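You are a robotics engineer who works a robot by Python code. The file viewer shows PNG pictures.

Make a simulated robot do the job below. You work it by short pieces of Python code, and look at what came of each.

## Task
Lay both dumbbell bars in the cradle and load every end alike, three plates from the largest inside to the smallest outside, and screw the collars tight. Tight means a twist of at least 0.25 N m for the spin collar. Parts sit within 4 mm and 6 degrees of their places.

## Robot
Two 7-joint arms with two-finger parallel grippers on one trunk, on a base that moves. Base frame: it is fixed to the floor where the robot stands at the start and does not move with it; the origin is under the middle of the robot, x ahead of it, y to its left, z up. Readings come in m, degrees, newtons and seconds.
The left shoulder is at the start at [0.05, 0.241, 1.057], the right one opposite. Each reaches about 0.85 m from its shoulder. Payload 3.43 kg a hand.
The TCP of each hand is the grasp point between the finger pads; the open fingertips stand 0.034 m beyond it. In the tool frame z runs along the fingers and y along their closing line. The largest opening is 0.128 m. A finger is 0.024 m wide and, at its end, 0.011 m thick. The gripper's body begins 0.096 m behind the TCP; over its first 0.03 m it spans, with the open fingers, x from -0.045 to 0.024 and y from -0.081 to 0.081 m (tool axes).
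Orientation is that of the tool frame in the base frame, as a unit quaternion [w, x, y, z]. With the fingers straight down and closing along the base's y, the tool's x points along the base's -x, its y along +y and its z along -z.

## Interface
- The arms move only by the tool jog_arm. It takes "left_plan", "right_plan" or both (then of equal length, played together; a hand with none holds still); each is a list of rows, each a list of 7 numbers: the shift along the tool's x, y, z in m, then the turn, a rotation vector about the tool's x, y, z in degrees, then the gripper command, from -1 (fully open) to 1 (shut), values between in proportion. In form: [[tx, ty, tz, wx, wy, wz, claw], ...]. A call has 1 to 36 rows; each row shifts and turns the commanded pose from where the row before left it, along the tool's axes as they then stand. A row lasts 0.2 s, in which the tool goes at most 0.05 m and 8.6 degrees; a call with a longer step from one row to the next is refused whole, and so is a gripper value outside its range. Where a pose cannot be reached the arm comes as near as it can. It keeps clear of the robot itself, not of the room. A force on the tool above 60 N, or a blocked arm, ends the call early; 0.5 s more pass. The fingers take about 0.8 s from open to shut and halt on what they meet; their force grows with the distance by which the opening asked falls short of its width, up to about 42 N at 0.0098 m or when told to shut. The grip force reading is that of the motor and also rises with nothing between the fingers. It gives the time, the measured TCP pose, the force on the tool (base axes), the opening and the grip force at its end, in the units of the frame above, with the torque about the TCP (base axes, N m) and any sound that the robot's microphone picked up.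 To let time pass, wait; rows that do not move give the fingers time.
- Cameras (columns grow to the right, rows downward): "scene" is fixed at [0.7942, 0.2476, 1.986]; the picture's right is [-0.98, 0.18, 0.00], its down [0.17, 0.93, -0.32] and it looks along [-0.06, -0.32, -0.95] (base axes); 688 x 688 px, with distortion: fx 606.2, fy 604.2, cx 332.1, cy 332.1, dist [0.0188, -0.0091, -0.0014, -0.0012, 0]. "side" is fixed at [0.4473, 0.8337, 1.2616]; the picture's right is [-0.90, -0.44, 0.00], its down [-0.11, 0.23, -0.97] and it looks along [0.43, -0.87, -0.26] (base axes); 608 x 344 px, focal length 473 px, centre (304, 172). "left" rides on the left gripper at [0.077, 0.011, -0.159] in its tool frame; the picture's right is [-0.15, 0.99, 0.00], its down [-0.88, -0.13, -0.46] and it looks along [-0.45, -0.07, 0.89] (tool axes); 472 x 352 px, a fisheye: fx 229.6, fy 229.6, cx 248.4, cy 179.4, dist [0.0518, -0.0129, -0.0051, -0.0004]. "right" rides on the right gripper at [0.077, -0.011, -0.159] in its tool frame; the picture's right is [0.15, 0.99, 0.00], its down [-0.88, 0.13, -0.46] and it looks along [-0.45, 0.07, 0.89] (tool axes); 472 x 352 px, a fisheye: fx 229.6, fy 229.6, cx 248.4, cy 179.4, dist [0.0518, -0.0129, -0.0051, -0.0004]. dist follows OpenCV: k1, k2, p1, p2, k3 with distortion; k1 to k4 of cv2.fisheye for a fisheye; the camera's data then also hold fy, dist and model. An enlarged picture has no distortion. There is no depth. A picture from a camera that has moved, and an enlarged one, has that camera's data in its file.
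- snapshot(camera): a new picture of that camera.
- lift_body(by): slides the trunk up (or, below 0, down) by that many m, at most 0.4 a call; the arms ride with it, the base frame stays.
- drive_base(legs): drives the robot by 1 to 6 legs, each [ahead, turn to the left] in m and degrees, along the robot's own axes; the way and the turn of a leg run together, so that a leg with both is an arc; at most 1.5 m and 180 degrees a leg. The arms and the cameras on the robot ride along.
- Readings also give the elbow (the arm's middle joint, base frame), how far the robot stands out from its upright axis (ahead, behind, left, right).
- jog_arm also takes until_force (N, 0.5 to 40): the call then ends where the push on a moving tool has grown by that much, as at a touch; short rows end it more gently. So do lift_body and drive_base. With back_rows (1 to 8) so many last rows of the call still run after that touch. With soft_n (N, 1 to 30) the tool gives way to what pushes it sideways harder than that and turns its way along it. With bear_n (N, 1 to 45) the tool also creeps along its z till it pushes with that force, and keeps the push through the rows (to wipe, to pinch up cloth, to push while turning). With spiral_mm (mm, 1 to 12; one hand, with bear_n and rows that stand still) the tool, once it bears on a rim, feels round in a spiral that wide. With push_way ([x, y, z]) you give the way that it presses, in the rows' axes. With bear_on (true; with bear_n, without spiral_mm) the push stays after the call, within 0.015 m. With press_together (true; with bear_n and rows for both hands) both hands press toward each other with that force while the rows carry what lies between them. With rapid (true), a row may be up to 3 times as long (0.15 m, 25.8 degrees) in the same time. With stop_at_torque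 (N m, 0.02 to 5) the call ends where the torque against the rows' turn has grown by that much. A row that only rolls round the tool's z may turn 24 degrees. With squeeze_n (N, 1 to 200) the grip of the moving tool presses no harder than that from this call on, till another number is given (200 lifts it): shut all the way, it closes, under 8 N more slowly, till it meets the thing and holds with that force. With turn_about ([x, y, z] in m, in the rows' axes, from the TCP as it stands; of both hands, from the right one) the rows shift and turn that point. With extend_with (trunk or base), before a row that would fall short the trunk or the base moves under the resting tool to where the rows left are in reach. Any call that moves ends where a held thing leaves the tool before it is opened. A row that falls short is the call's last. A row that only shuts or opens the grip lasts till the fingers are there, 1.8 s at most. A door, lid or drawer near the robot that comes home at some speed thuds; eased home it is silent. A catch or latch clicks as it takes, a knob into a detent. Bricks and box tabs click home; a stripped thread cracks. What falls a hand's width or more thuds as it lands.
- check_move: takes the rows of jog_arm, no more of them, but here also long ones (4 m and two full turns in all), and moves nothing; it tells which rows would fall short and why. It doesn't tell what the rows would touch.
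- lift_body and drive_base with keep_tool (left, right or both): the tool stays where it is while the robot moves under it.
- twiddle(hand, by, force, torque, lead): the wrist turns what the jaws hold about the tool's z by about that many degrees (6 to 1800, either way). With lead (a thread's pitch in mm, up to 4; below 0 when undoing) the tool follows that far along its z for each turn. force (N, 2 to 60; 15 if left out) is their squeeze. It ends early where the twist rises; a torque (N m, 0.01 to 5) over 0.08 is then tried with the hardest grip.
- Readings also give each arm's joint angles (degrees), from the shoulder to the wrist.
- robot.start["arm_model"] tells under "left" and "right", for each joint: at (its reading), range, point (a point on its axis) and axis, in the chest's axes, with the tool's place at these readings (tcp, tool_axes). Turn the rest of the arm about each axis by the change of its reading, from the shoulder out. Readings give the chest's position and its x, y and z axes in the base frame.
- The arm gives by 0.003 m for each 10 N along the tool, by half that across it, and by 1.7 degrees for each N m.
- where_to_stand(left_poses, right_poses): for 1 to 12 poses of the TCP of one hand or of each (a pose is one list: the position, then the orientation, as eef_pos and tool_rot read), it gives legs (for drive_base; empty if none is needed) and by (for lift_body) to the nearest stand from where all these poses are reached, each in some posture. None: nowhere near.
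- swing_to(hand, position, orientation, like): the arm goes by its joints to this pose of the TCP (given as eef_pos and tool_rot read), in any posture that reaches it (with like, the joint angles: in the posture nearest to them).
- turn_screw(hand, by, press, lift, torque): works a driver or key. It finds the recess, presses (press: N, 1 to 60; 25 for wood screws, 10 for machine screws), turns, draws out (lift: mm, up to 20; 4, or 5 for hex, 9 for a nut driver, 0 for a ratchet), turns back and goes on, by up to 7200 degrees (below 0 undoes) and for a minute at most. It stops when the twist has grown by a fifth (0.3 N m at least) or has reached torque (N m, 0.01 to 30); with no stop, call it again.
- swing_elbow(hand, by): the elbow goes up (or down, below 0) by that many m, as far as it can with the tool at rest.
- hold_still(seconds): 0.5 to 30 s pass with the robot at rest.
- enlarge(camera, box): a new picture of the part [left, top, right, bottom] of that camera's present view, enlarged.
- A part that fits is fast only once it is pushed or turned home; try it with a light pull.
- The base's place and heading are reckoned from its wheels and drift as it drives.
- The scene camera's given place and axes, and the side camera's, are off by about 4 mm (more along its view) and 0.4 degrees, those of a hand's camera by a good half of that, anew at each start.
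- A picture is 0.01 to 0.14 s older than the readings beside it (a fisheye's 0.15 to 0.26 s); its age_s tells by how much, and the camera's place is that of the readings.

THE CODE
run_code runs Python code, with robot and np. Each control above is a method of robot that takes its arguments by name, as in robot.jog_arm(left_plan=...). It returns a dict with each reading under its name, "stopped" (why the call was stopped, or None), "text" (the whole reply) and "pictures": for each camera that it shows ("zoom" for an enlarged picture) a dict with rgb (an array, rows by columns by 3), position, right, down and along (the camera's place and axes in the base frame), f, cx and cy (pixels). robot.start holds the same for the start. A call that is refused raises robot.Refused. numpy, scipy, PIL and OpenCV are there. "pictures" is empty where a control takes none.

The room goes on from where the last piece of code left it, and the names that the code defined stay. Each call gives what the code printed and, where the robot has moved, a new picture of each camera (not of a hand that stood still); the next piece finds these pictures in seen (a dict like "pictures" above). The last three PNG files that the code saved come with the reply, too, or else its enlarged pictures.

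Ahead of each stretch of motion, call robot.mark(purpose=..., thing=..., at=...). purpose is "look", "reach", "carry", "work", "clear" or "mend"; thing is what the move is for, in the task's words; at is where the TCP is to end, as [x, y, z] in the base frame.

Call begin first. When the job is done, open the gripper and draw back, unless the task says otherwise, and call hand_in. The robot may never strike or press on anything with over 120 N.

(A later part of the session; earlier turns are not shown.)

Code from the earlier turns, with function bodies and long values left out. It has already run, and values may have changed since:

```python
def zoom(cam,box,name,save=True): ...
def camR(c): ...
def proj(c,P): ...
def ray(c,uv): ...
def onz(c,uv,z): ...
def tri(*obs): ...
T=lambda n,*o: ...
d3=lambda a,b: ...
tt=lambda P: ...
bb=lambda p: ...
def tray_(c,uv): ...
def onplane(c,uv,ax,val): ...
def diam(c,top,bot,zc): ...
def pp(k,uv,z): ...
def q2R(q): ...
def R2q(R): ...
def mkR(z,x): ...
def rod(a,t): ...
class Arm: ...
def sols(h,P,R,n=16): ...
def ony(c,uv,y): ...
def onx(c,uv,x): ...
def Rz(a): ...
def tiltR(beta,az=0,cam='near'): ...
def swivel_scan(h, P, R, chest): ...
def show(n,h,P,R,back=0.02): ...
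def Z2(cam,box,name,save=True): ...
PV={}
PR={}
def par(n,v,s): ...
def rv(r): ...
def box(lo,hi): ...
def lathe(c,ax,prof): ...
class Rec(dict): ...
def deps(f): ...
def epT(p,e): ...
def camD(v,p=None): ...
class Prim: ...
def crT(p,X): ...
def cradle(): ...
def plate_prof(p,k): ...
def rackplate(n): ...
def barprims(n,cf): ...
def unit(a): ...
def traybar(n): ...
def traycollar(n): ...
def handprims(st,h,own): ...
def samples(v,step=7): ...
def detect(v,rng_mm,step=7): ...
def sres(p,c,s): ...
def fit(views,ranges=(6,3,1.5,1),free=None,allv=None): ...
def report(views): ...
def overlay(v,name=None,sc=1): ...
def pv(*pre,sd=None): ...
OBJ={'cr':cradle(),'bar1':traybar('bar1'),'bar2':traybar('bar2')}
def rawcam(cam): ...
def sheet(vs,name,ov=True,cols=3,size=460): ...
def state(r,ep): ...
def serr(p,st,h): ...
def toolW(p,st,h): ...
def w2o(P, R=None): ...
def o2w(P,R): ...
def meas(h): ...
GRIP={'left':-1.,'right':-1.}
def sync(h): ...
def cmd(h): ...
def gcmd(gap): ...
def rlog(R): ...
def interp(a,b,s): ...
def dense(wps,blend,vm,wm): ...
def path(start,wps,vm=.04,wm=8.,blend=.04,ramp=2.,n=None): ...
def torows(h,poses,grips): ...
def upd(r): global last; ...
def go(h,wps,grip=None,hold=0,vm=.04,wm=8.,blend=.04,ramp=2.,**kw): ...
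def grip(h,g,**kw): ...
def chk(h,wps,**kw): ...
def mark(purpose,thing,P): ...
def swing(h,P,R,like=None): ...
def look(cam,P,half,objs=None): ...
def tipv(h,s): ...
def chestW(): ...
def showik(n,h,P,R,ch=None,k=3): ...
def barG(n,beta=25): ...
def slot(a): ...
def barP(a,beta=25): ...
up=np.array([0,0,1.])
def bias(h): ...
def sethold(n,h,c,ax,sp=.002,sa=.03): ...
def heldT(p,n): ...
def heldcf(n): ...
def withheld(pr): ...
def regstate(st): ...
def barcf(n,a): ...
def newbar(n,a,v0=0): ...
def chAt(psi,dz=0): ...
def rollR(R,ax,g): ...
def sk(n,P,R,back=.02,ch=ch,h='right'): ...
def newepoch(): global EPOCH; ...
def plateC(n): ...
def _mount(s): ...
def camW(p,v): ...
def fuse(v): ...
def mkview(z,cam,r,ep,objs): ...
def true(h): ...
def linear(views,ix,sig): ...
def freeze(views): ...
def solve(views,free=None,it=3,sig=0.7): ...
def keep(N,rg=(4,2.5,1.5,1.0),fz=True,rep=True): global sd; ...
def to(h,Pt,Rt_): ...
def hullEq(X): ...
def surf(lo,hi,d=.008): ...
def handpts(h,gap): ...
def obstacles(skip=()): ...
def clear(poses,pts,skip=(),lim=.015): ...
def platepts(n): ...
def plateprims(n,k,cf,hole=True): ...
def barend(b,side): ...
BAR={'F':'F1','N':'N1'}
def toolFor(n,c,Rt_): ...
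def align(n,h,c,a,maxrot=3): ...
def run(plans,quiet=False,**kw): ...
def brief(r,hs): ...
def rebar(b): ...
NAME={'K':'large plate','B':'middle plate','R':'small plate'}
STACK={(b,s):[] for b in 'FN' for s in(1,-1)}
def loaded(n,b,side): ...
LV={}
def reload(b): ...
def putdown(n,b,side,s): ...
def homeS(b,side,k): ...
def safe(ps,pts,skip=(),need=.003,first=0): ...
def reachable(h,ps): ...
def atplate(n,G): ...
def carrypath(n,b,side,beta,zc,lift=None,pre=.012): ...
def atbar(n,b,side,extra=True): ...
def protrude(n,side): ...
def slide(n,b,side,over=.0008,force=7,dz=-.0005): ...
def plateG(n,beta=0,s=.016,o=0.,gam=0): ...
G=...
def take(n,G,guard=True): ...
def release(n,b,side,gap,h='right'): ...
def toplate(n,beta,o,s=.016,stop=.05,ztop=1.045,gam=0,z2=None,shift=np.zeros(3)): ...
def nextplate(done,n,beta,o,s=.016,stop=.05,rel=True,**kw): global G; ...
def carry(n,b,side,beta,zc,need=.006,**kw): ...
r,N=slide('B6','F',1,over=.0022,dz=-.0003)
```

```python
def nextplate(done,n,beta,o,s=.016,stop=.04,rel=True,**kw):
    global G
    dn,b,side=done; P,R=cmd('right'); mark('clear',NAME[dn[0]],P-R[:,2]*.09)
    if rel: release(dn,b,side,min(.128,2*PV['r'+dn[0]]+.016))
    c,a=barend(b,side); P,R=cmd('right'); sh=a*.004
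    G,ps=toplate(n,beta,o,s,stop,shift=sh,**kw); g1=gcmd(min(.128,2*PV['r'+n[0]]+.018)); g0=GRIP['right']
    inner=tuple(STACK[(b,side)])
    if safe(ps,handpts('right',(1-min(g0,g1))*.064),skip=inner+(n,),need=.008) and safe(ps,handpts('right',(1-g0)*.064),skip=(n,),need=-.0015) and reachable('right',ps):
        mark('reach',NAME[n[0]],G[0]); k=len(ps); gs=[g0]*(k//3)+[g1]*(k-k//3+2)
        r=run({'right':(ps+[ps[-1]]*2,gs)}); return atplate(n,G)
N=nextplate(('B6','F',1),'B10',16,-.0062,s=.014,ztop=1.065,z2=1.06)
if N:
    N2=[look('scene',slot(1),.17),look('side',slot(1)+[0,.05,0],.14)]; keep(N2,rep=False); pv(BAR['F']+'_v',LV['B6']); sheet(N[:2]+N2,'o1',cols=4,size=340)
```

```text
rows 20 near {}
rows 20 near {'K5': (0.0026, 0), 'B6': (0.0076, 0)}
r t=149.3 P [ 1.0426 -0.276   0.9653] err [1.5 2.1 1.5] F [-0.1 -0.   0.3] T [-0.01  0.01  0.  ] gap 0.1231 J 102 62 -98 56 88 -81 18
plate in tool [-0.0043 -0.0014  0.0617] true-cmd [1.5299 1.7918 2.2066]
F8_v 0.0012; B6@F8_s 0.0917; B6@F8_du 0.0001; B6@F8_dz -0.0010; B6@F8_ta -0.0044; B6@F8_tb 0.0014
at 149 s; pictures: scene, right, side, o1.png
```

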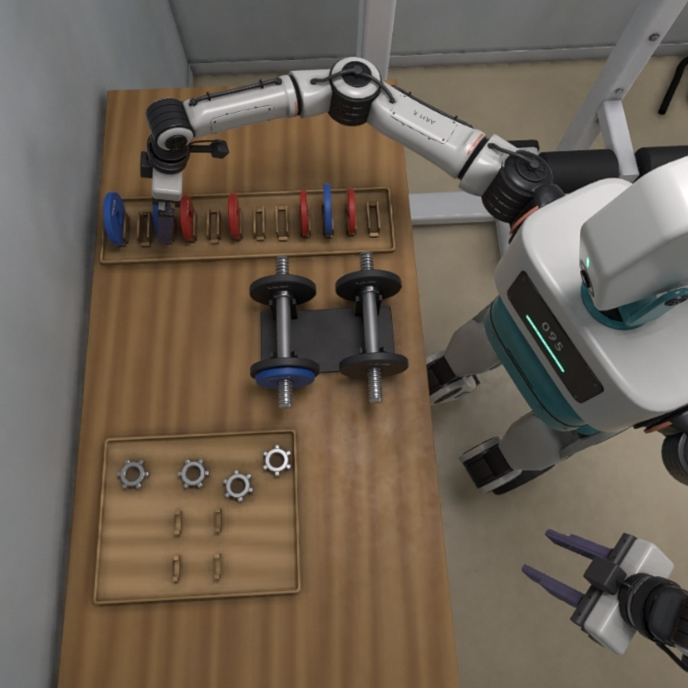

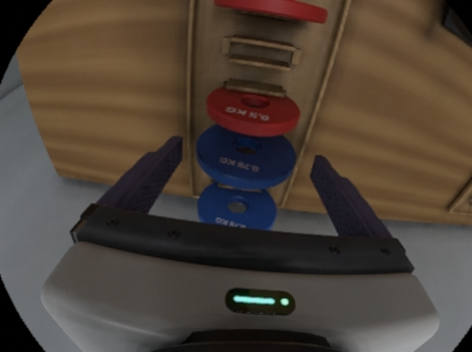

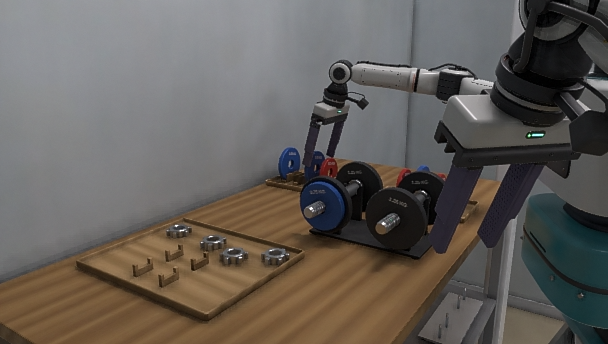

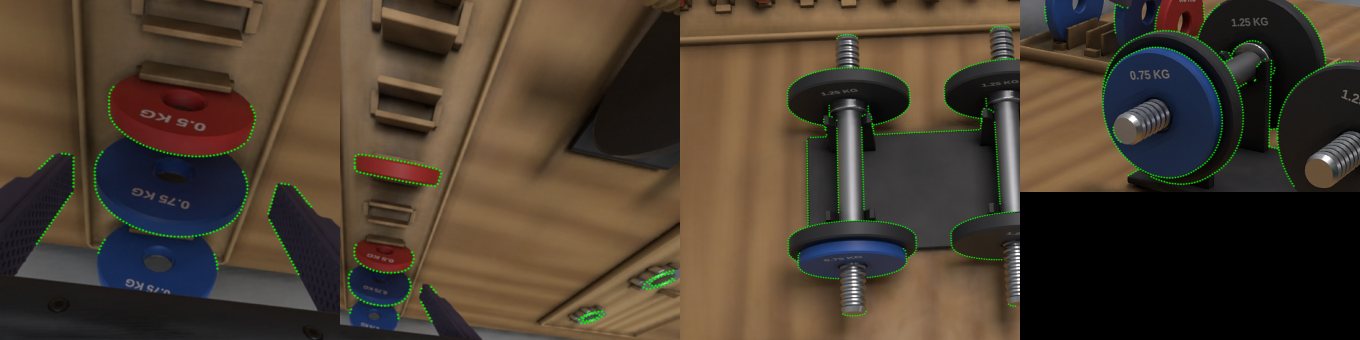

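```python
def square(n,b,side,N):
    c,a=barend(b,side); pc,pa=heldcf('h'+n)(PV); d=pc-c; off=np.linalg.norm(d-a*(d@a)); tl=np.degrees(np.linalg.norm(np.cross(pa,a)))
    cnt=0;rs=[]
    for v in N:
        cc=camD(v)
        for s in v['S']:
            if s['q'].name=='h'+n: rs.append(sres(PV,cc,s)*s['z']/v['f']*1e3)
    rs=np.concatenate(rs); print('plate edges',len(rs),'p80 %.2f'%np.percentile(np.abs(rs),80))
    return off<.005 and tl<2.5 and np.percentile(np.abs(rs),80)<.6
def load(n,b,side,beta,zc,over,dz=-.0003,**kw):
    if n in OBJ and not take(n,G,guard=False): return
    N=carry(n,b,side,beta,zc,**kw)
    if not N: return
    P,R=cmd('right'); print('protrude %.4f'%protrude(n,side))
    if square(n,b,side,N) and reachable('right',path((P,R),[(P+[0,-side*.075,0],R)],vm=.005)):
        r,N2=slide(n,b,side,over=over,dz=dz); sheet([N[0]]+N2[:1]+N2[2:],'o1',cols=4,size=340)
    else: sheet(N,'o1',cols=4,size=340)
load('B10','F',-1,16,1.03,.001)
```

```text
r t=151.6 P [ 1.053  -0.2787  0.9244] err [2.4 1.2 1.3] F [-0.2  0.1  0. ] T [-0.01  0.02  0.01] gap 0.1029 J 96 60 -97 53 89 -76 17
rows 20 near {'F': (0.0119, 13)}
r t=156.7 P [ 0.8281 -0.1914  0.9515] err [ 1.2  0.7 -0.1] F [-0.1  0.8 -6.6] T [-0.08 -0.03  0.  ] gap 0.1029 J 100 86 -91 104 104 -87 -46
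s 0.1604 off [1.7 0.  0.9] tilt [0.4 0.  0.2] hold [-7.3  0.  19.4] bar v 0.0012 true-cmd [1.6 1.2 1.1]
protrude 0.0020
plate edges 179 p80 0.24
r t=160.3 P [ 0.8266 -0.1247  0.9507] err [1.3 0.2 0.4] F [ 1.7 -2.4 -7. ] T [-0.12 -0.02 -0.08] gap 0.1029 J 98 78 -90 107 103 -84 -37
s 0.0938 off [-1.1 -0.   0.3] tilt [-0.  -0.  -0.1] hold [-7.2  0.  19.3] bar v 0.0012 true-cmd [0.5 0.4 1.5]
home 0.0915 aimed 0.0940
at 160 s; pictures: scene, right, side, o1.png
```

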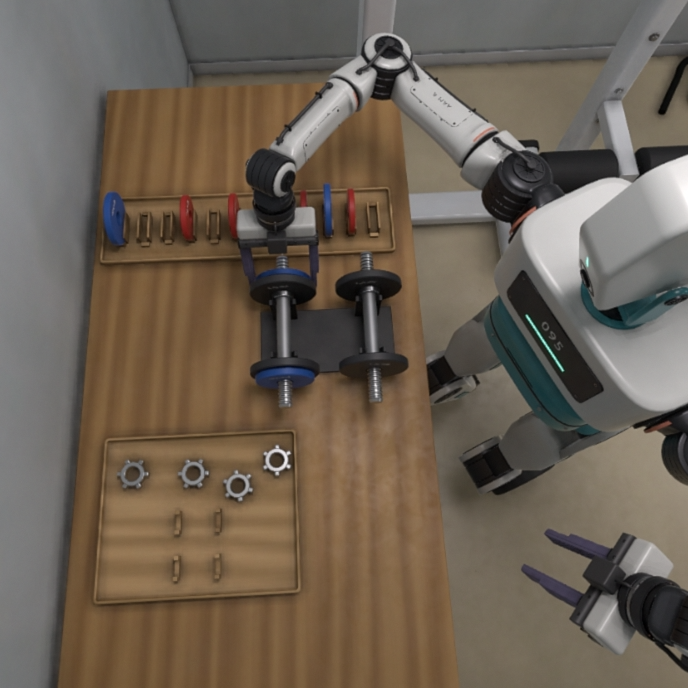

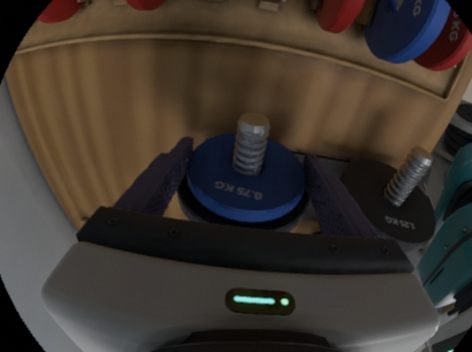

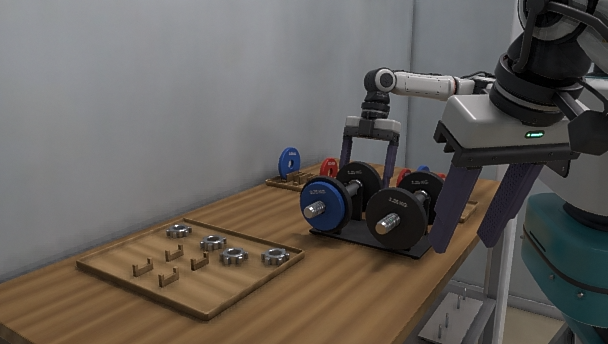

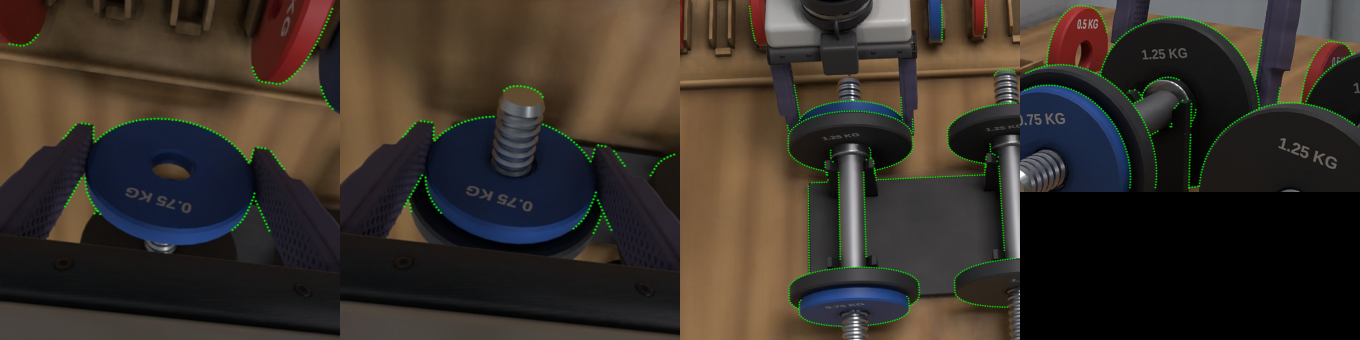

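```python
def tryplan(n,be,o,ga,b,side,zc,s=.016,**kw):
    G,ps=toplate(n,be,o,s,.04,gam=ga,**kw); c,a=barend(b,side); Rr=tiltR(be,90); k=n[0]
    Pre=c+a*.163-Rr@np.array([o,0,.034-s]); dz=zc-plateC(n)[2]
    p2=path(G,[(G[0]+up*dz,G[1]),(Pre+up*(zc-c[2])+a*(.012 if side>0 else 0),Rr),(Pre,Rr),(Pre-a*(.163-homeS(b,side,k)),Rr)],vm=.05,blend=[.03,.03,.001])
    return reachable('right',ps+[G]+p2)
for ga in(12,20,28):
    if tryplan('B3',0,.0062,ga,'N',1,1.072,ztop=1.03,z2=1.03): break
else: ga=None
print(ga)
if ga is not None:
    N=nextplate(('B10','F',-1),'B3',0,.0062,gam=ga,ztop=1.04,z2=1.035)
    if N: sheet(N,'o1',cols=4,size=340)
```

```text
right hand would fall short: row 30, 31, 32, 33, 34, 35 (row 30: joint 2 at its end (1 is at the shoulder); short by 0.008 m and 2.0 degrees; another posture of the arm reaches the last pose; with extend_with the robot looks for a place from which the rows are in reach)
20
rows 18 near {}
rows 18 near {'K8': (0.0043, 0), 'B10': (0.0053, 1)}
r t=165.9 P [ 0.7419 -0.2971  0.962 ] err [ 1.1  0.9 -0.2] F [-0.1 -0.  -1.1] T [ 0.   -0.01  0.01] gap 0.1228 J 106 111 -90 112 108 -97 29
plate in tool [0.0069 0.     0.0586] true-cmd [ 0.6462 -0.0541  0.663 ]
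at 166 s; pictures: scene, right, side, o1.png
```

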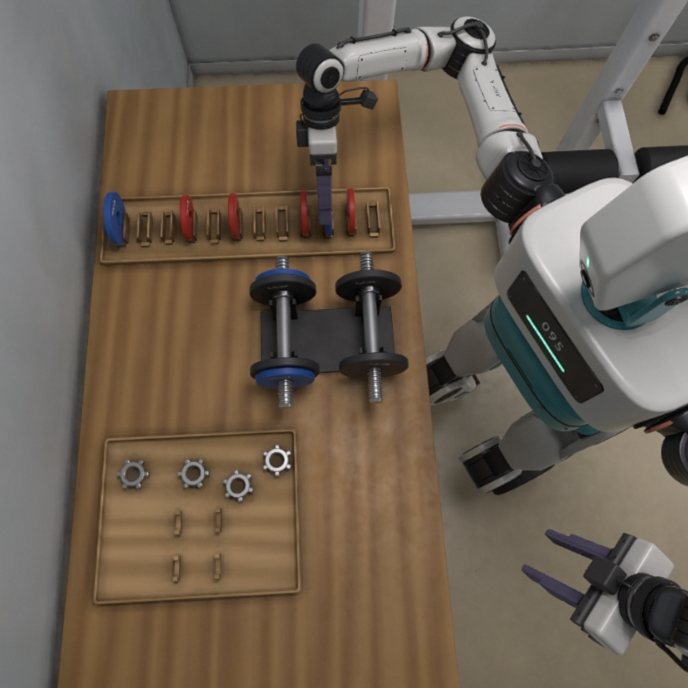

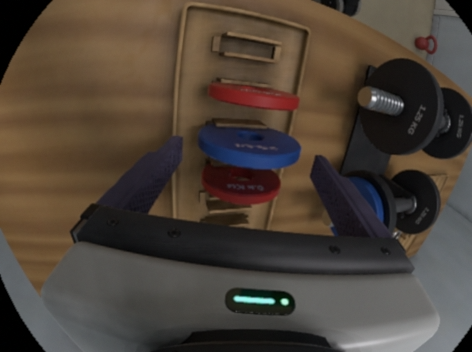

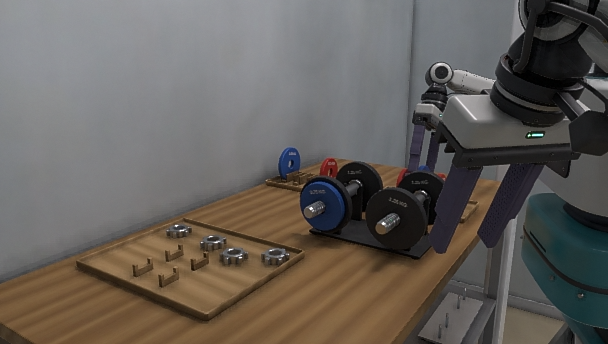

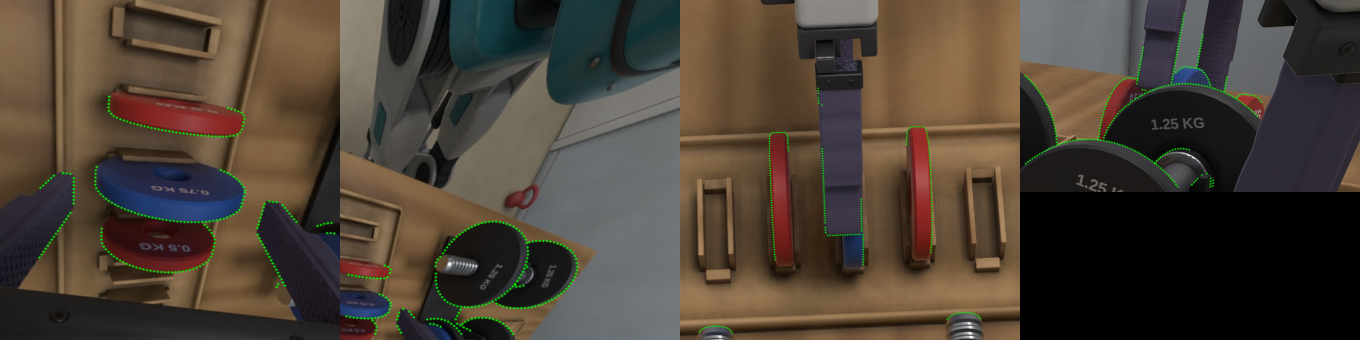

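```python
GRIP['right']=gcmd(.115); print(clear([G],handpts('right',.115),skip=('B3',)))
if take('B3',G,guard=True): load('B3','N',1,0,1.072,.002)
```

```text
{'rack': (0.0033, 0)}
r t=169.0 P [ 0.7403 -0.2848  0.9245] err [ 0.2 -0.5  0.5] F [ 0.4 -0.  -0.6] T [-0.02  0.01  0.01] gap 0.1033 J 104 112 -96 115 106 -89 29
rows 24 near {'N': (0.0124, 19)}
r t=174.4 P [0.6684 0.1498 0.951 ] err [ 0.8  0.9 -1.9] F [-0.1 -0.4 -7.7] T [ 0.01  0.   -0.01] gap 0.1033 J 101 21 -92 104 101 -90 17
s 0.1648 off [ 0.8 -0.  -2.2] tilt [-0.   0.  -0.2] hold [ 5.2 -0.1 17.9] bar v -0.0003 true-cmd [ 0.8  1.1 -2.2]
protrude 0.0004
plate edges 175 p80 0.35
r t=178.1 P [0.6681 0.0769 0.9534] err [ 1.6  2.4 -1.4] F [-1.1  3.9 -9.8] T [ 0.1   0.03 -0.03] gap 0.1033 J 103 35 -92 117 102 -90 17
s 0.0944 off [-0. -0.  1.] tilt [-0.2  0.  -0.1] hold [ 5.2 -0.  18.1] bar v -0.0026 true-cmd [ 0.7  2.8 -0.9]
home 0.0914 aimed 0.0923
at 178 s; pictures: scene, right, side, o1.png
```

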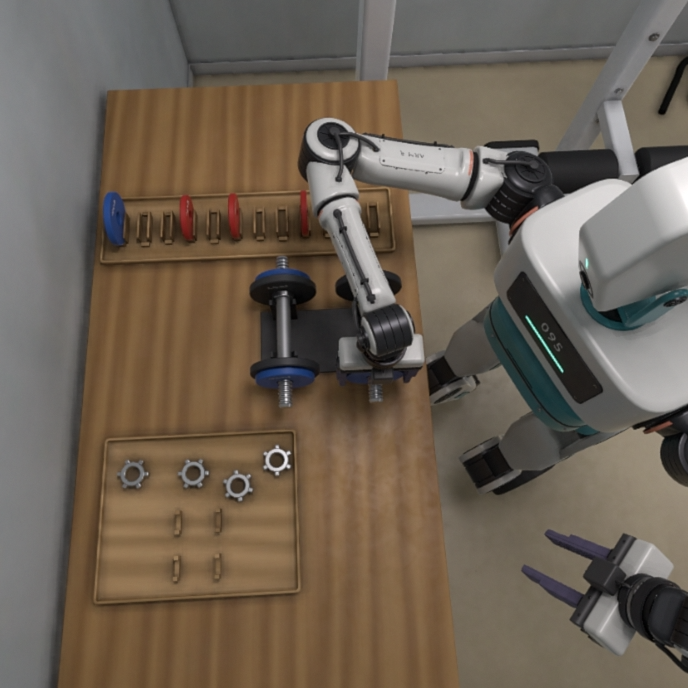

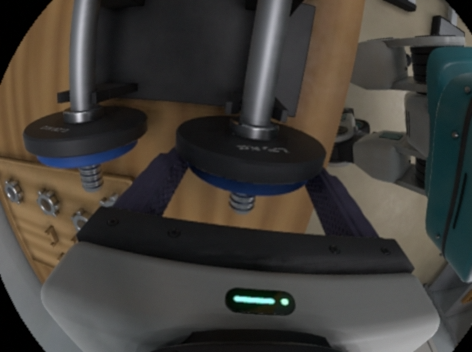

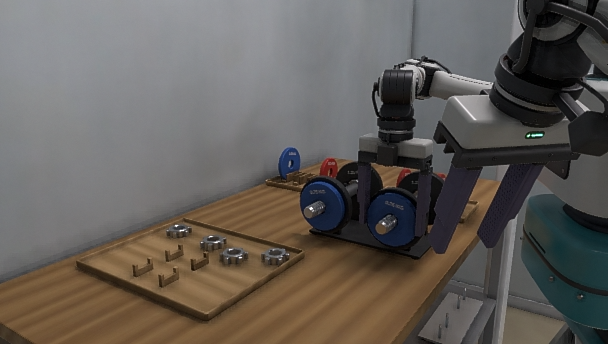

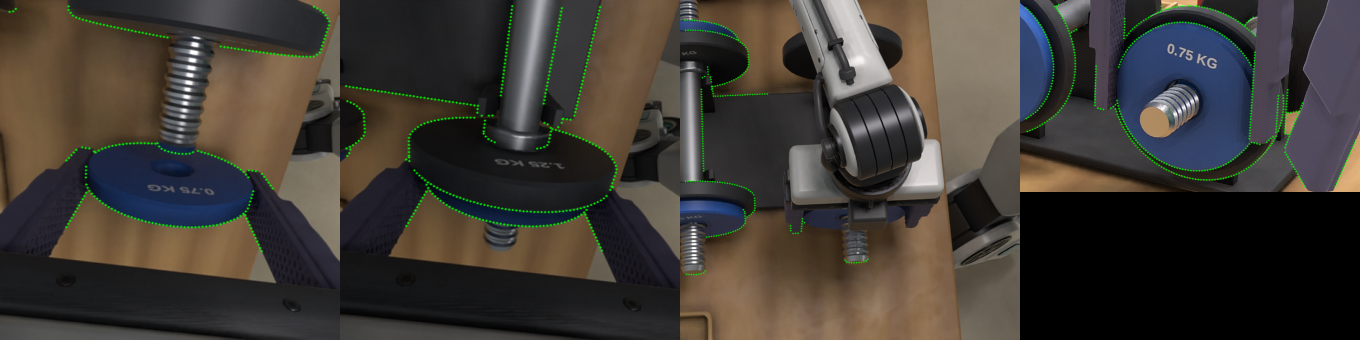

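```python
for be in(38,42):
    if tryplan('B12',be,-.003,0,'N',-1,1.025,s=.015,ztop=1.07,z2=1.05): break
else: be=None
print(be)
if be:
    N=nextplate(('B3','N',1),'B12',be,-.003,s=.015,ztop=1.07,z2=1.05)
    if N:
        N2=[look('scene',slot(-1),.17),look('side',slot(-1)+[0,.05,0],.14)]; keep(N2,rep=False); pv(BAR['N']+'_v',LV['B3']+'_s',LV['K1']+'_s',LV['K11']+'_s'); sheet(N[:2]+N2,'o1',cols=4,size=340)
```

```text
38
rows 22 near {}
rows 22 near {'K1': (0.0017, 0), 'B3': (0.0069, 0)}
r t=184.4 P [ 1.1193 -0.2782  0.9542] err [ 0.6 -0.1  1.8] F [-0.3  0.4  0.3] T [ 0.04 -0.    0.  ] gap 0.1228 J 92 64 -92 58 76 -55 24
plate in tool [-0.0006 -0.0005  0.0606] true-cmd [0.8331 0.5013 2.631 ]
N7_v -0.0031; K1@N7_s 0.0804; B3@N7_s 0.0949; K11@N7_s 0.0747
at 184 s; pictures: scene, right, side, o1.png
```

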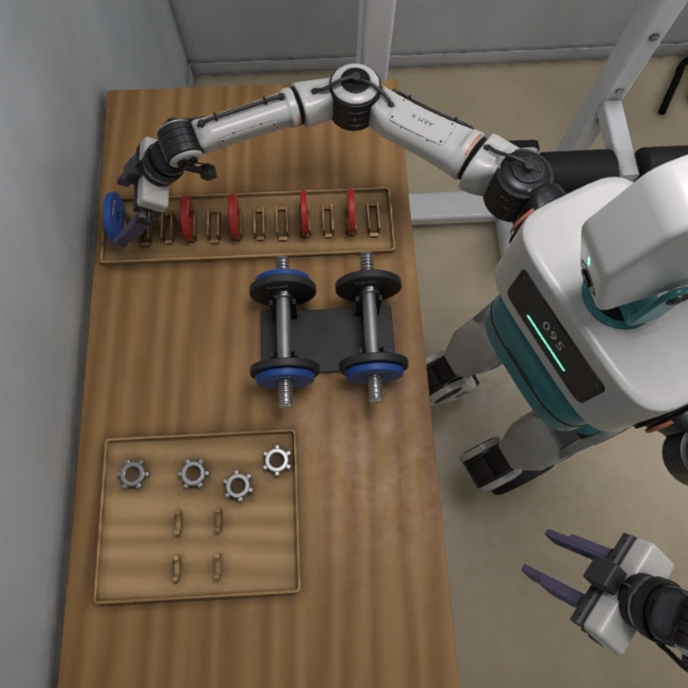

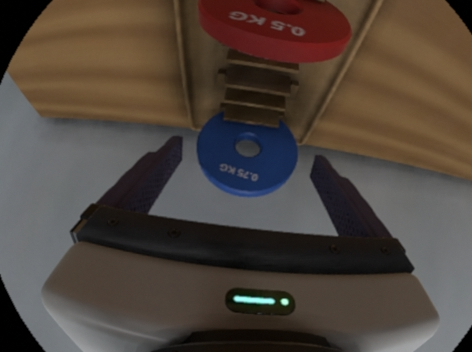

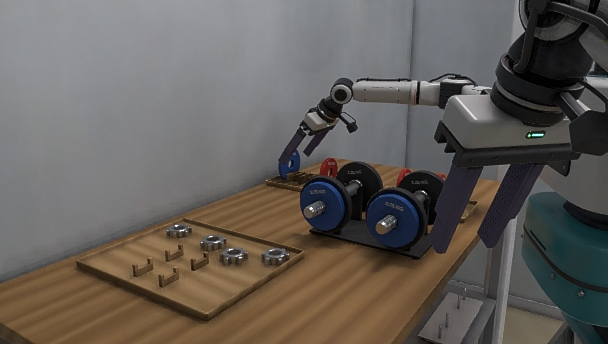

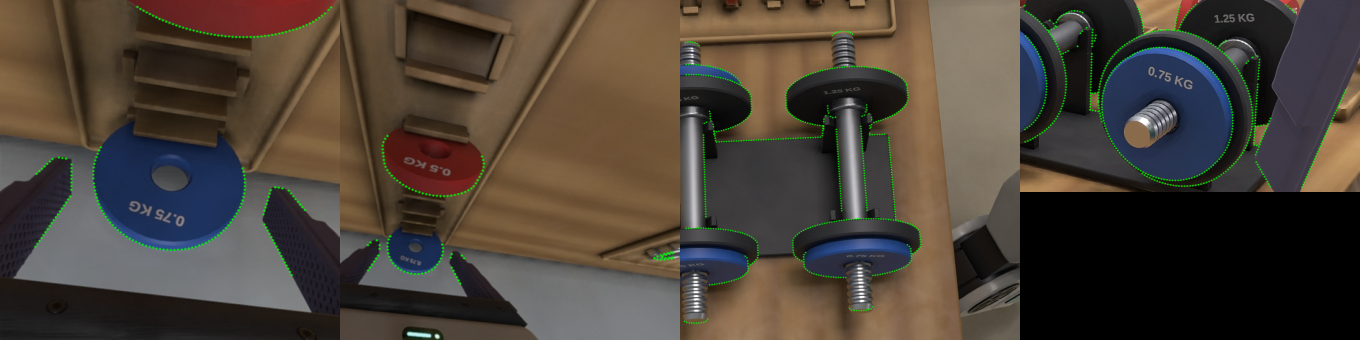

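```python
def reload(b):
    bn=rebar(b)
    for side in(1,-1):
        for n in STACK[(b,side)]:
            old=LV[n]; new=n+'@'+bn; LV[n]=new
            if n[0]=='K': par(new+'_s',.0776,.0002)
            else: par(new+'_s',PV[old+'_s'],.002)
            par(new+'_du',0,.0005); par(new+'_dz',-.001,.0003); par(new+'_ta',0,.02); par(new+'_tb',0,.02)
            OBJ[n]=loaded(new,b,side)
sv=PV[BAR['N']+'_v']; sb=PV[LV['B3']+'_s']; reload('N'); PV[BAR['N']+'_v']=-.0003; PR[BAR['N']+'_v']=(-.0003,.002); par(LV['B3']+'_s',.0918,.002)
N2=[look('scene',slot(-1),.17),look('side',slot(-1)+[0,.05,0],.14)]; keep(N2,rg=(2,1.5,1)); pv(BAR['N']+'_v',LV['B3']+'_s',LV['K1']+'_s',LV['K11']+'_s')
print(clear([G],handpts('right',.123),skip=('B12',)))
load('B12','N',-1,38,1.025,.0005)
```

```text
0 scene 441 med 0.08 mm | 1 side 425 med 0.10 mm | 
N8_v -0.0003; K1@N8_s 0.0776; B3@N8_s 0.0921; K11@N8_s 0.0776
{}
r t=186.7 P [ 1.1434 -0.2781  0.9195] err [0.8 0.5 1.3] F [-0.5 -0.5  0.1] T [0.   0.   0.04] gap 0.1029 J 87 58 -91 47 80 -50 18
rows 23 near {'N': (0.0119, 16)}
r t=192.0 P [ 0.6669 -0.197   0.9467] err [0.4 0.6 0.1] F [ 0.4  0.1 -7.3] T [-0.14 -0.01 -0.01] gap 0.1029 J 108 124 -99 132 118 -80 -57
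s 0.1626 off [ 1.  -0.  -0.1] tilt [ 0.4 -0.  -0.2] hold [-4.4 -0.  18.4] bar v -0.0003 true-cmd [1.  0.2 0.1]
protrude 0.0091
plate edges 177 p80 0.21
r t=196.0 P [ 0.6662 -0.136   0.9456] err [ 0.7 -0.3 -0.7] F [-0.7 -1.6 -7. ] T [-0.11 -0.04 -0.02] gap 0.1029 J 109 116 -103 138 114 -71 -45
s 0.1007 off [-0.9  0.  -0.5] tilt [ 0.3 -0.  -0. ] hold [-4.4 -0.  18.3] bar v -0.0004 true-cmd [ 0.2  0.  -0.3]
home 0.0914 aimed 0.1010
at 196 s; pictures: scene, right, side, o1.png
```

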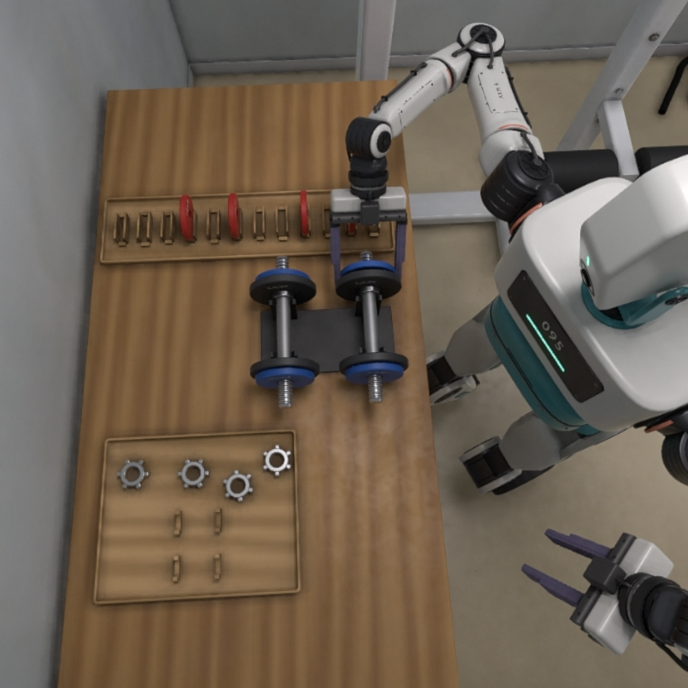

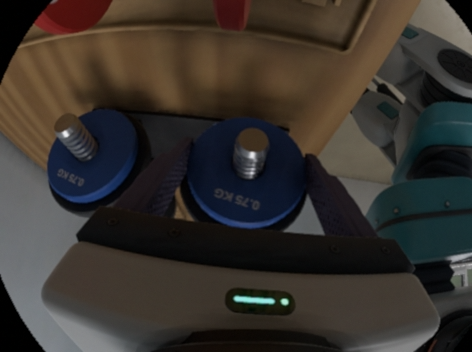

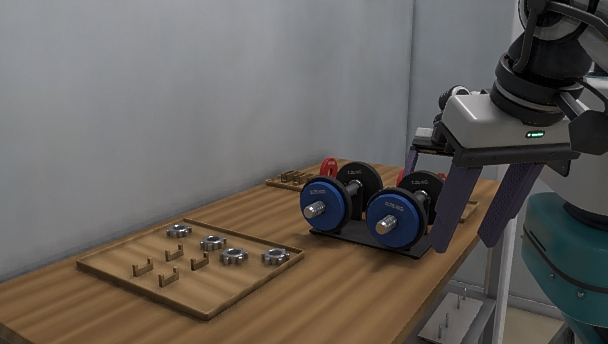

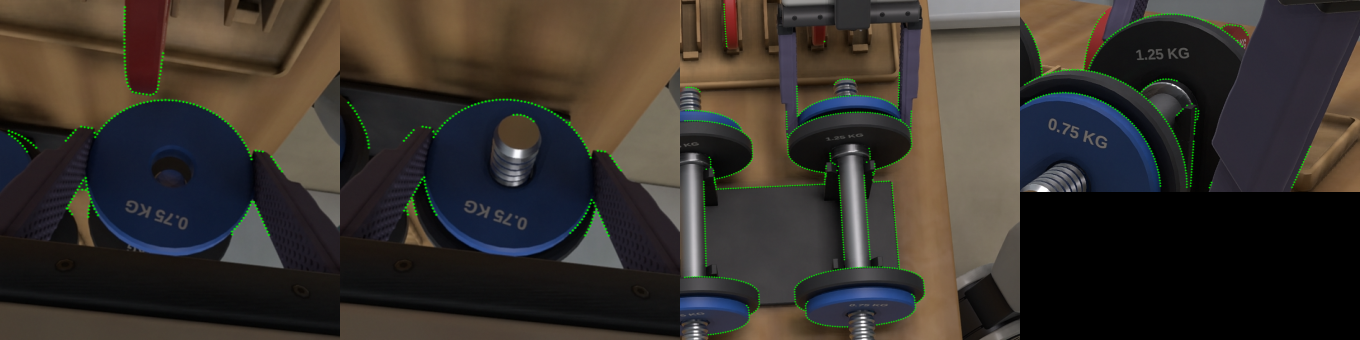

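```python
if tryplan('R9',6,-.0072,0,'N',-1,1.015,s=.013,ztop=1.02,z2=1.02):
    N=nextplate(('B12','N',-1),'R9',6,-.0072,s=.013,ztop=1.02,z2=1.02)
    if N:
        N2=[look('scene',slot(-1),.17),look('scene',slot(1),.17)]; keep(N2,rep=False); pv(BAR['N']+'_v',LV['B12'],LV['B10']); sheet(N[:2]+N2,'o1',cols=4,size=340)
```

```text
rows 19 near {}
rows 19 near {'K11': (0.0047, 0), 'B12': (0.0058, 0)}
r t=202.3 P [ 1.0038 -0.2768  0.9628] err [0.8 1.4 2.8] F [-0.9  0.2  0.3] T [ 0.   -0.01 -0.01] gap 0.1076 J 97 61 -88 55 86 -93 18
plate in tool [-0.0065 -0.0025  0.063 ] true-cmd [0.2849 2.5733 2.0307]
B10@F10_s 0.0945; B10@F10_du -0.0001; B10@F10_dz -0.0013; B10@F10_ta 0.0127; B10@F10_tb -0.0000; N10_v -0.0004; B12@N10_s 0.1004; B12@N10_du -0.0001; B12@N10_dz -0.0010; B12@N10_ta -0.0001; B12@N10_tb 0.0076
at 202 s; pictures: scene, right, side, o1.png
```

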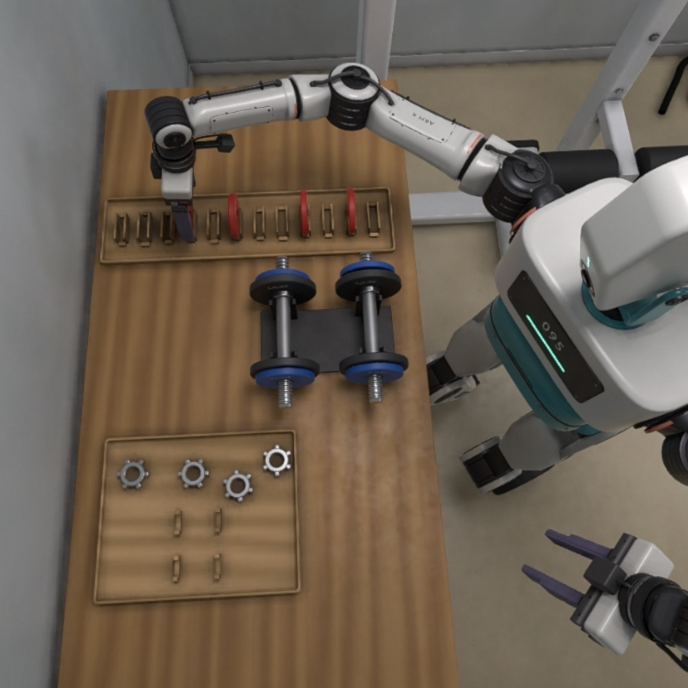

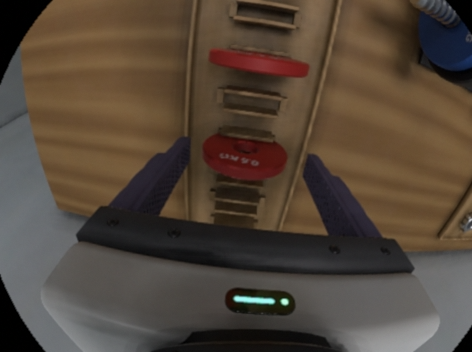

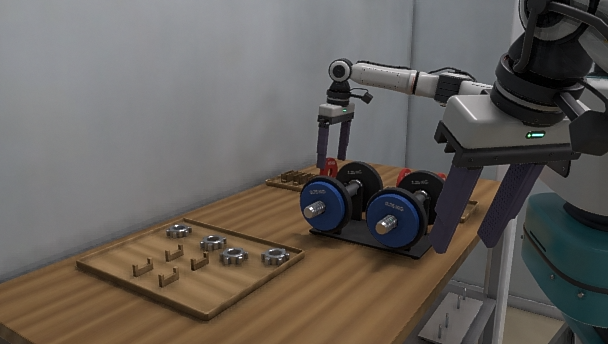

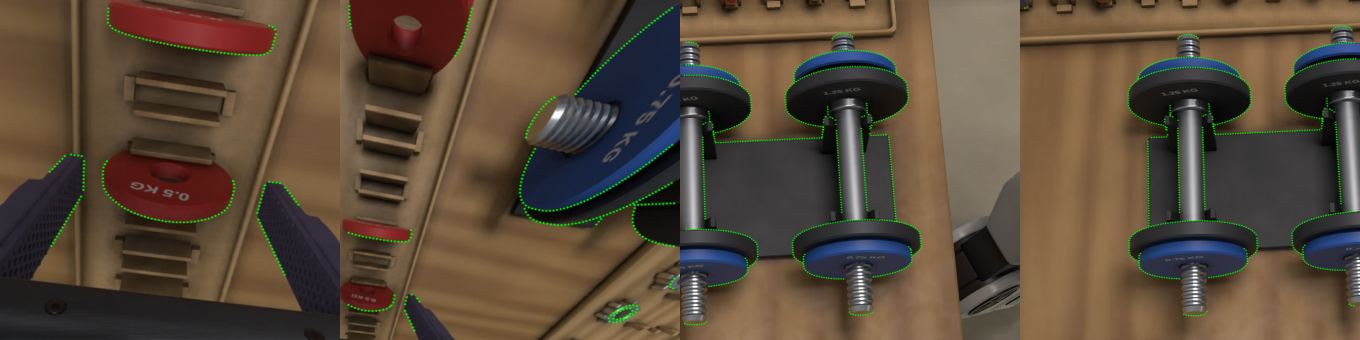

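```python
def slide(n,b,side,over=.0008,force=7,dz=-.0005):
    h='right'; c,a=barend(b,side); A,s=align('h'+n,h,c,a); home=homeS(b,side,n[0]); A=(A[0]+up*dz,A[1])
    pr=max(0,protrude(n,side)); home+=pr
    r=go(h,[(A[0]-a*.005,A[1]),(A[0]-a*(s-home+over),A[1])],vm=.005,ramp=1,blend=.002,until_force=force,hold=2)
    if n[0]=='R':
        m=LV[STACK[(b,side)][-1]]+'_s'; sn=(heldcf('h'+n)(PV)[0]-c)@a
        PV[m]=max(.0915,min(PV[m],sn-pr-(PV['tB']+PV['tR'])/2))
    reload(b); N=atbar(n,b,side); print('home %.4f aimed %.4f'%(homeS(b,side,n[0]),home),[round(PV[LV[m]+'_s'],4) for m in STACK[(b,side)]]); return r,N
load('R9','N',-1,6,1.015,.0015)
```

```text
r t=204.8 P [ 1.0078 -0.279   0.9178] err [ 0.9  1.7 -0.4] F [-0.5  3.2 -0.1] T [-0.    0.03 -0.01] gap 0.0882 J 91 62 -87 55 86 -88 17
rows 20 near {'N': (0.0121, 15)}
r t=209.3 P [ 0.6659 -0.1914  0.9533] err [-0.6  0.4  0.7] F [ 0.  -0.3 -5.3] T [-0.03  0.01 -0.01] gap 0.0882 J 104 100 -88 140 103 -97 -24
s 0.1618 off [ 0.8 -0.  -0.4] tilt [ 0.7 -0.  -0.3] hold [-7.5 -0.  19.3] bar v -0.0004 true-cmd [0.7 0.4 0.2]
protrude 0.0000
plate edges 145 p80 0.20
r t=212.5 P [ 0.6663 -0.1329  0.9531] err [ 0.4 -0.4  0.5] F [ 0.6 -4.1 -5.2] T [-0.19 -0.03 -0.01] gap 0.0882 J 102 87 -87 141 103 -93 -11
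s 0.1041 off [ 0. -0. -1.] tilt [ 0.4 -0.  -0.3] hold [-7.4  0.  19.2] bar v -0.0003 true-cmd [ 0.8 -1.  -0.4]
home 0.1039 aimed 0.1039 [np.float64(0.0776), np.float64(0.0916)]
at 213 s; pictures: scene, right, side, o1.png
```

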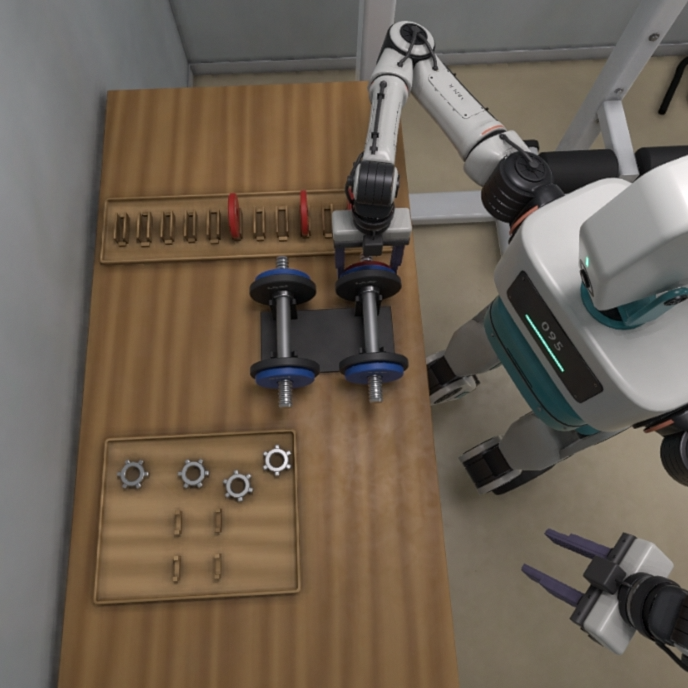

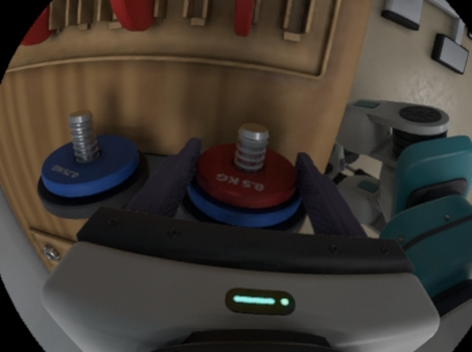

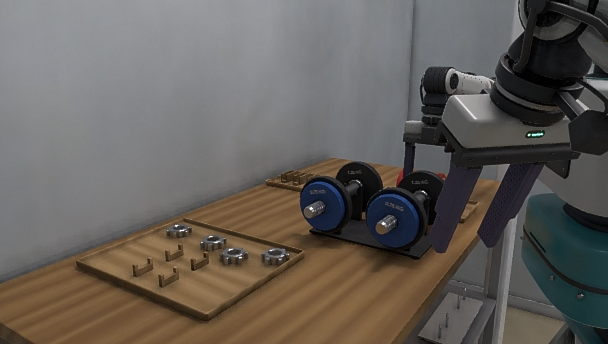

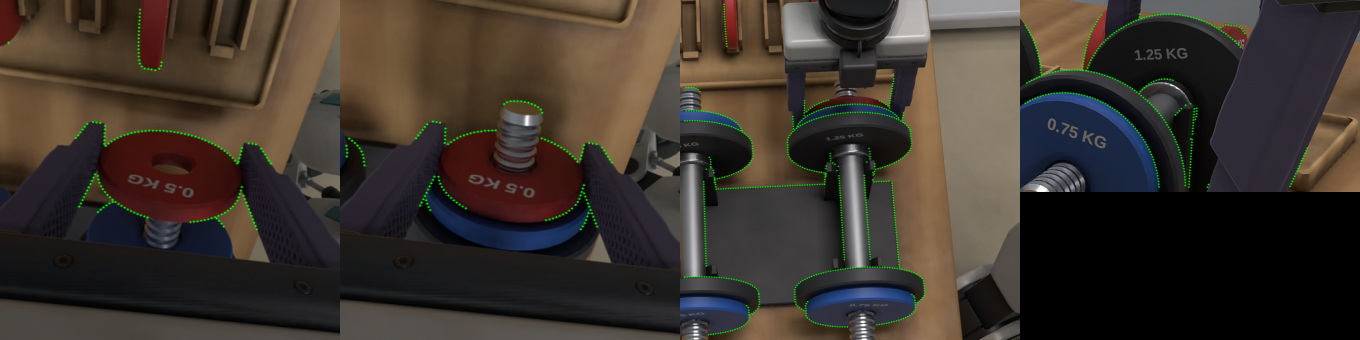

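```python
if tryplan('R7',0,-.0064,0,'F',-1,1.015,s=.014,ztop=1.04,z2=1.025):
    N=nextplate(('R9','N',-1),'R7',0,-.0064,s=.014,ztop=1.04,z2=1.025)
    if N: load('R7','F',-1,0,1.015,.0012)
```

```text
rows 18 near {}
rows 18 near {'B12': (0.0039, 0), 'R9': (0.0061, 0)}
r t=218.0 P [ 0.9173 -0.2766  0.9624] err [1.  1.9 2.2] F [ 0.3 -0.2 -0.2] T [0. 0. 0.] gap 0.1072 J 100 74 -91 78 91 -100 29
plate in tool [-0.0058 -0.0011  0.0606] true-cmd [0.5633 1.5189 0.6273]
r t=220.5 P [ 0.918  -0.2786  0.92  ] err [2.2 1.3 0.5] F [ 0.8  0.6 -0.2] T [0.03 0.02 0.01] gap 0.088 J 96 75 -92 79 90 -94 29
rows 19 near {'F': (0.012, 13)}
r t=224.8 P [ 0.8273 -0.1846  0.9546] err [ 0.5  1.4 -0.1] F [ 0.2  0.2 -5.8] T [-0.05 -0.04 -0.02] gap 0.088 J 97 77 -87 106 94 -99 -36
s 0.1609 off [ 1.1  0.  -0.4] tilt [-0.  -0.  -0.2] hold [-5.3  0.  19.7] bar v 0.0012 true-cmd [ 1.2  1.5 -0.5]
protrude 0.0009
plate edges 153 p80 0.23
r t=228.0 P [ 0.8273 -0.1286  0.9543] err [ 1.6  0.  -0.5] F [ 0.7 -2.7 -5. ] T [-0.01 -0.01 -0.01] gap 0.088 J 100 68 -91 105 96 -97 -29
s 0.1051 off [ 0.5  0.  -0.5] tilt [0. 0. 0.] hold [-5.3 -0.  19.8] bar v 0.0011 true-cmd [ 1.6 -0.2 -0.6]
home 0.1039 aimed 0.1048 [np.float64(0.0776), np.float64(0.092)]
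at 228 s; pictures: scene, right, side, o1.png
```

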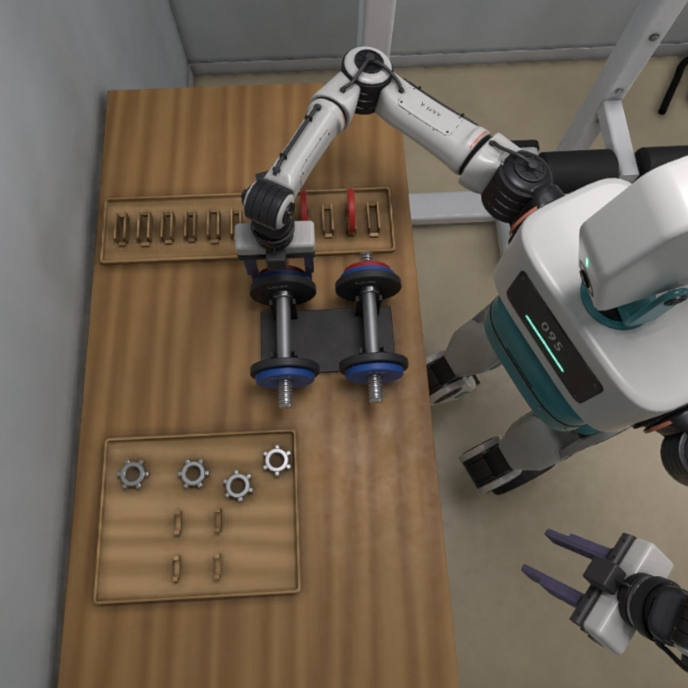

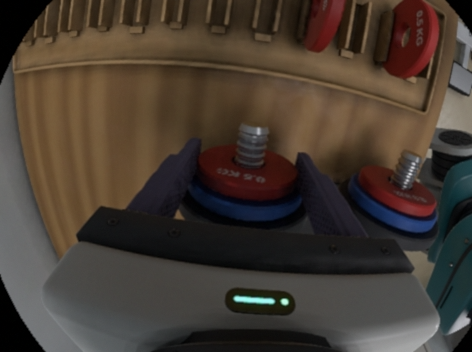

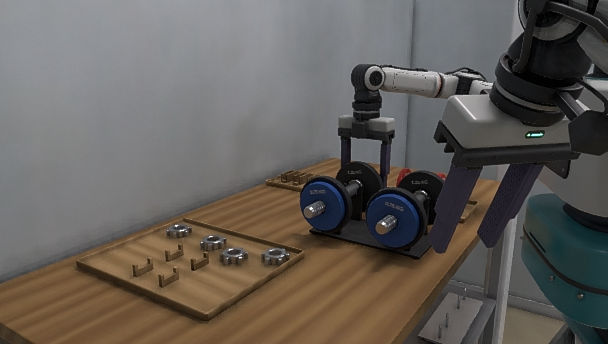

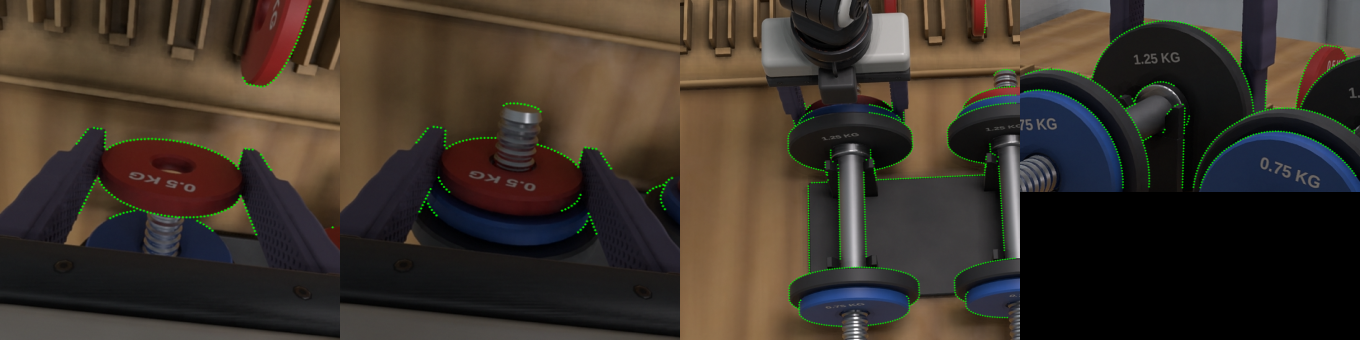

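```python
for ga in(0,10,15):
    if tryplan('R4',0,.0068,ga,'F',1,1.065,s=.013,ztop=1.04,z2=1.02): break
else: ga=None
print(ga)
if ga is not None:
    N=nextplate(('R7','F',-1),'R4',0,.0068,s=.013,gam=ga,ztop=1.04,z2=1.02)
    if N:
        GRIP['right']=gcmd(.102); cl=clear([G],handpts('right',.102),skip=('R4',)); print(cl)
        if min([v[0] for v in cl.values()]+[1])>.003: load('R4','F',1,0,1.065,.002)
```

```text
0
rows 18 near {}
rows 18 near {'B10': (0.0044, 1), 'R7': (0.0058, 0)}
r t=233.2 P [ 0.789  -0.2792  0.9634] err [ 0.4 -0.7  2.2] F [-0.8  0.7  0.2] T [-0.    0.02  0.01] gap 0.107 J 102 94 -88 112 94 -103 42
plate in tool [0.0064 0.0005 0.0615] true-cmd [-0.3135 -0.3229  0.4812]
{}
r t=235.8 P [ 0.7898 -0.2778  0.9213] err [0.9 0.4 0.6] F [ 0.5 -0.5 -0.1] T [-0.06 -0.03 -0.03] gap 0.088 J 97 95 -92 112 91 -96 42
rows 24 near {'F': (0.0126, 19)}
r t=242.7 P [0.8277 0.1518 0.9528] err [ 0.5 -0.6 -3.2] F [-0.6  0.1 -4.3] T [0.05 0.02 0.  ] gap 0.088 J 114 16 -119 72 119 -78 -19
s 0.1614 off [ 0.8 -0.  -2.3] tilt [0.1 0.  0.1] hold [ 9.2  0.1 21.6] bar v 0.0013 true-cmd [ 0.4 -0.2 -2. ]
protrude -0.0030
plate edges 137 p80 0.24
r t=245.9 P [0.8273 0.0954 0.9571] err [ 0.9  2.5 -1. ] F [ 0.6  1.4 -5. ] T [ 0.11  0.02 -0.02] gap 0.088 J 117 26 -121 83 117 -77 -18
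s 0.1041 off [ 0.6  0.  -0.3] tilt [-0.1 -0.   0.2] hold [ 9.2  0.2 21.6] bar v 0.0013 true-cmd [ 1.   2.2 -1.9]
home 0.1039 aimed 0.1039 [np.float64(0.0776), np.float64(0.0921)]
at 246 s; pictures: scene, right, side, o1.png
```

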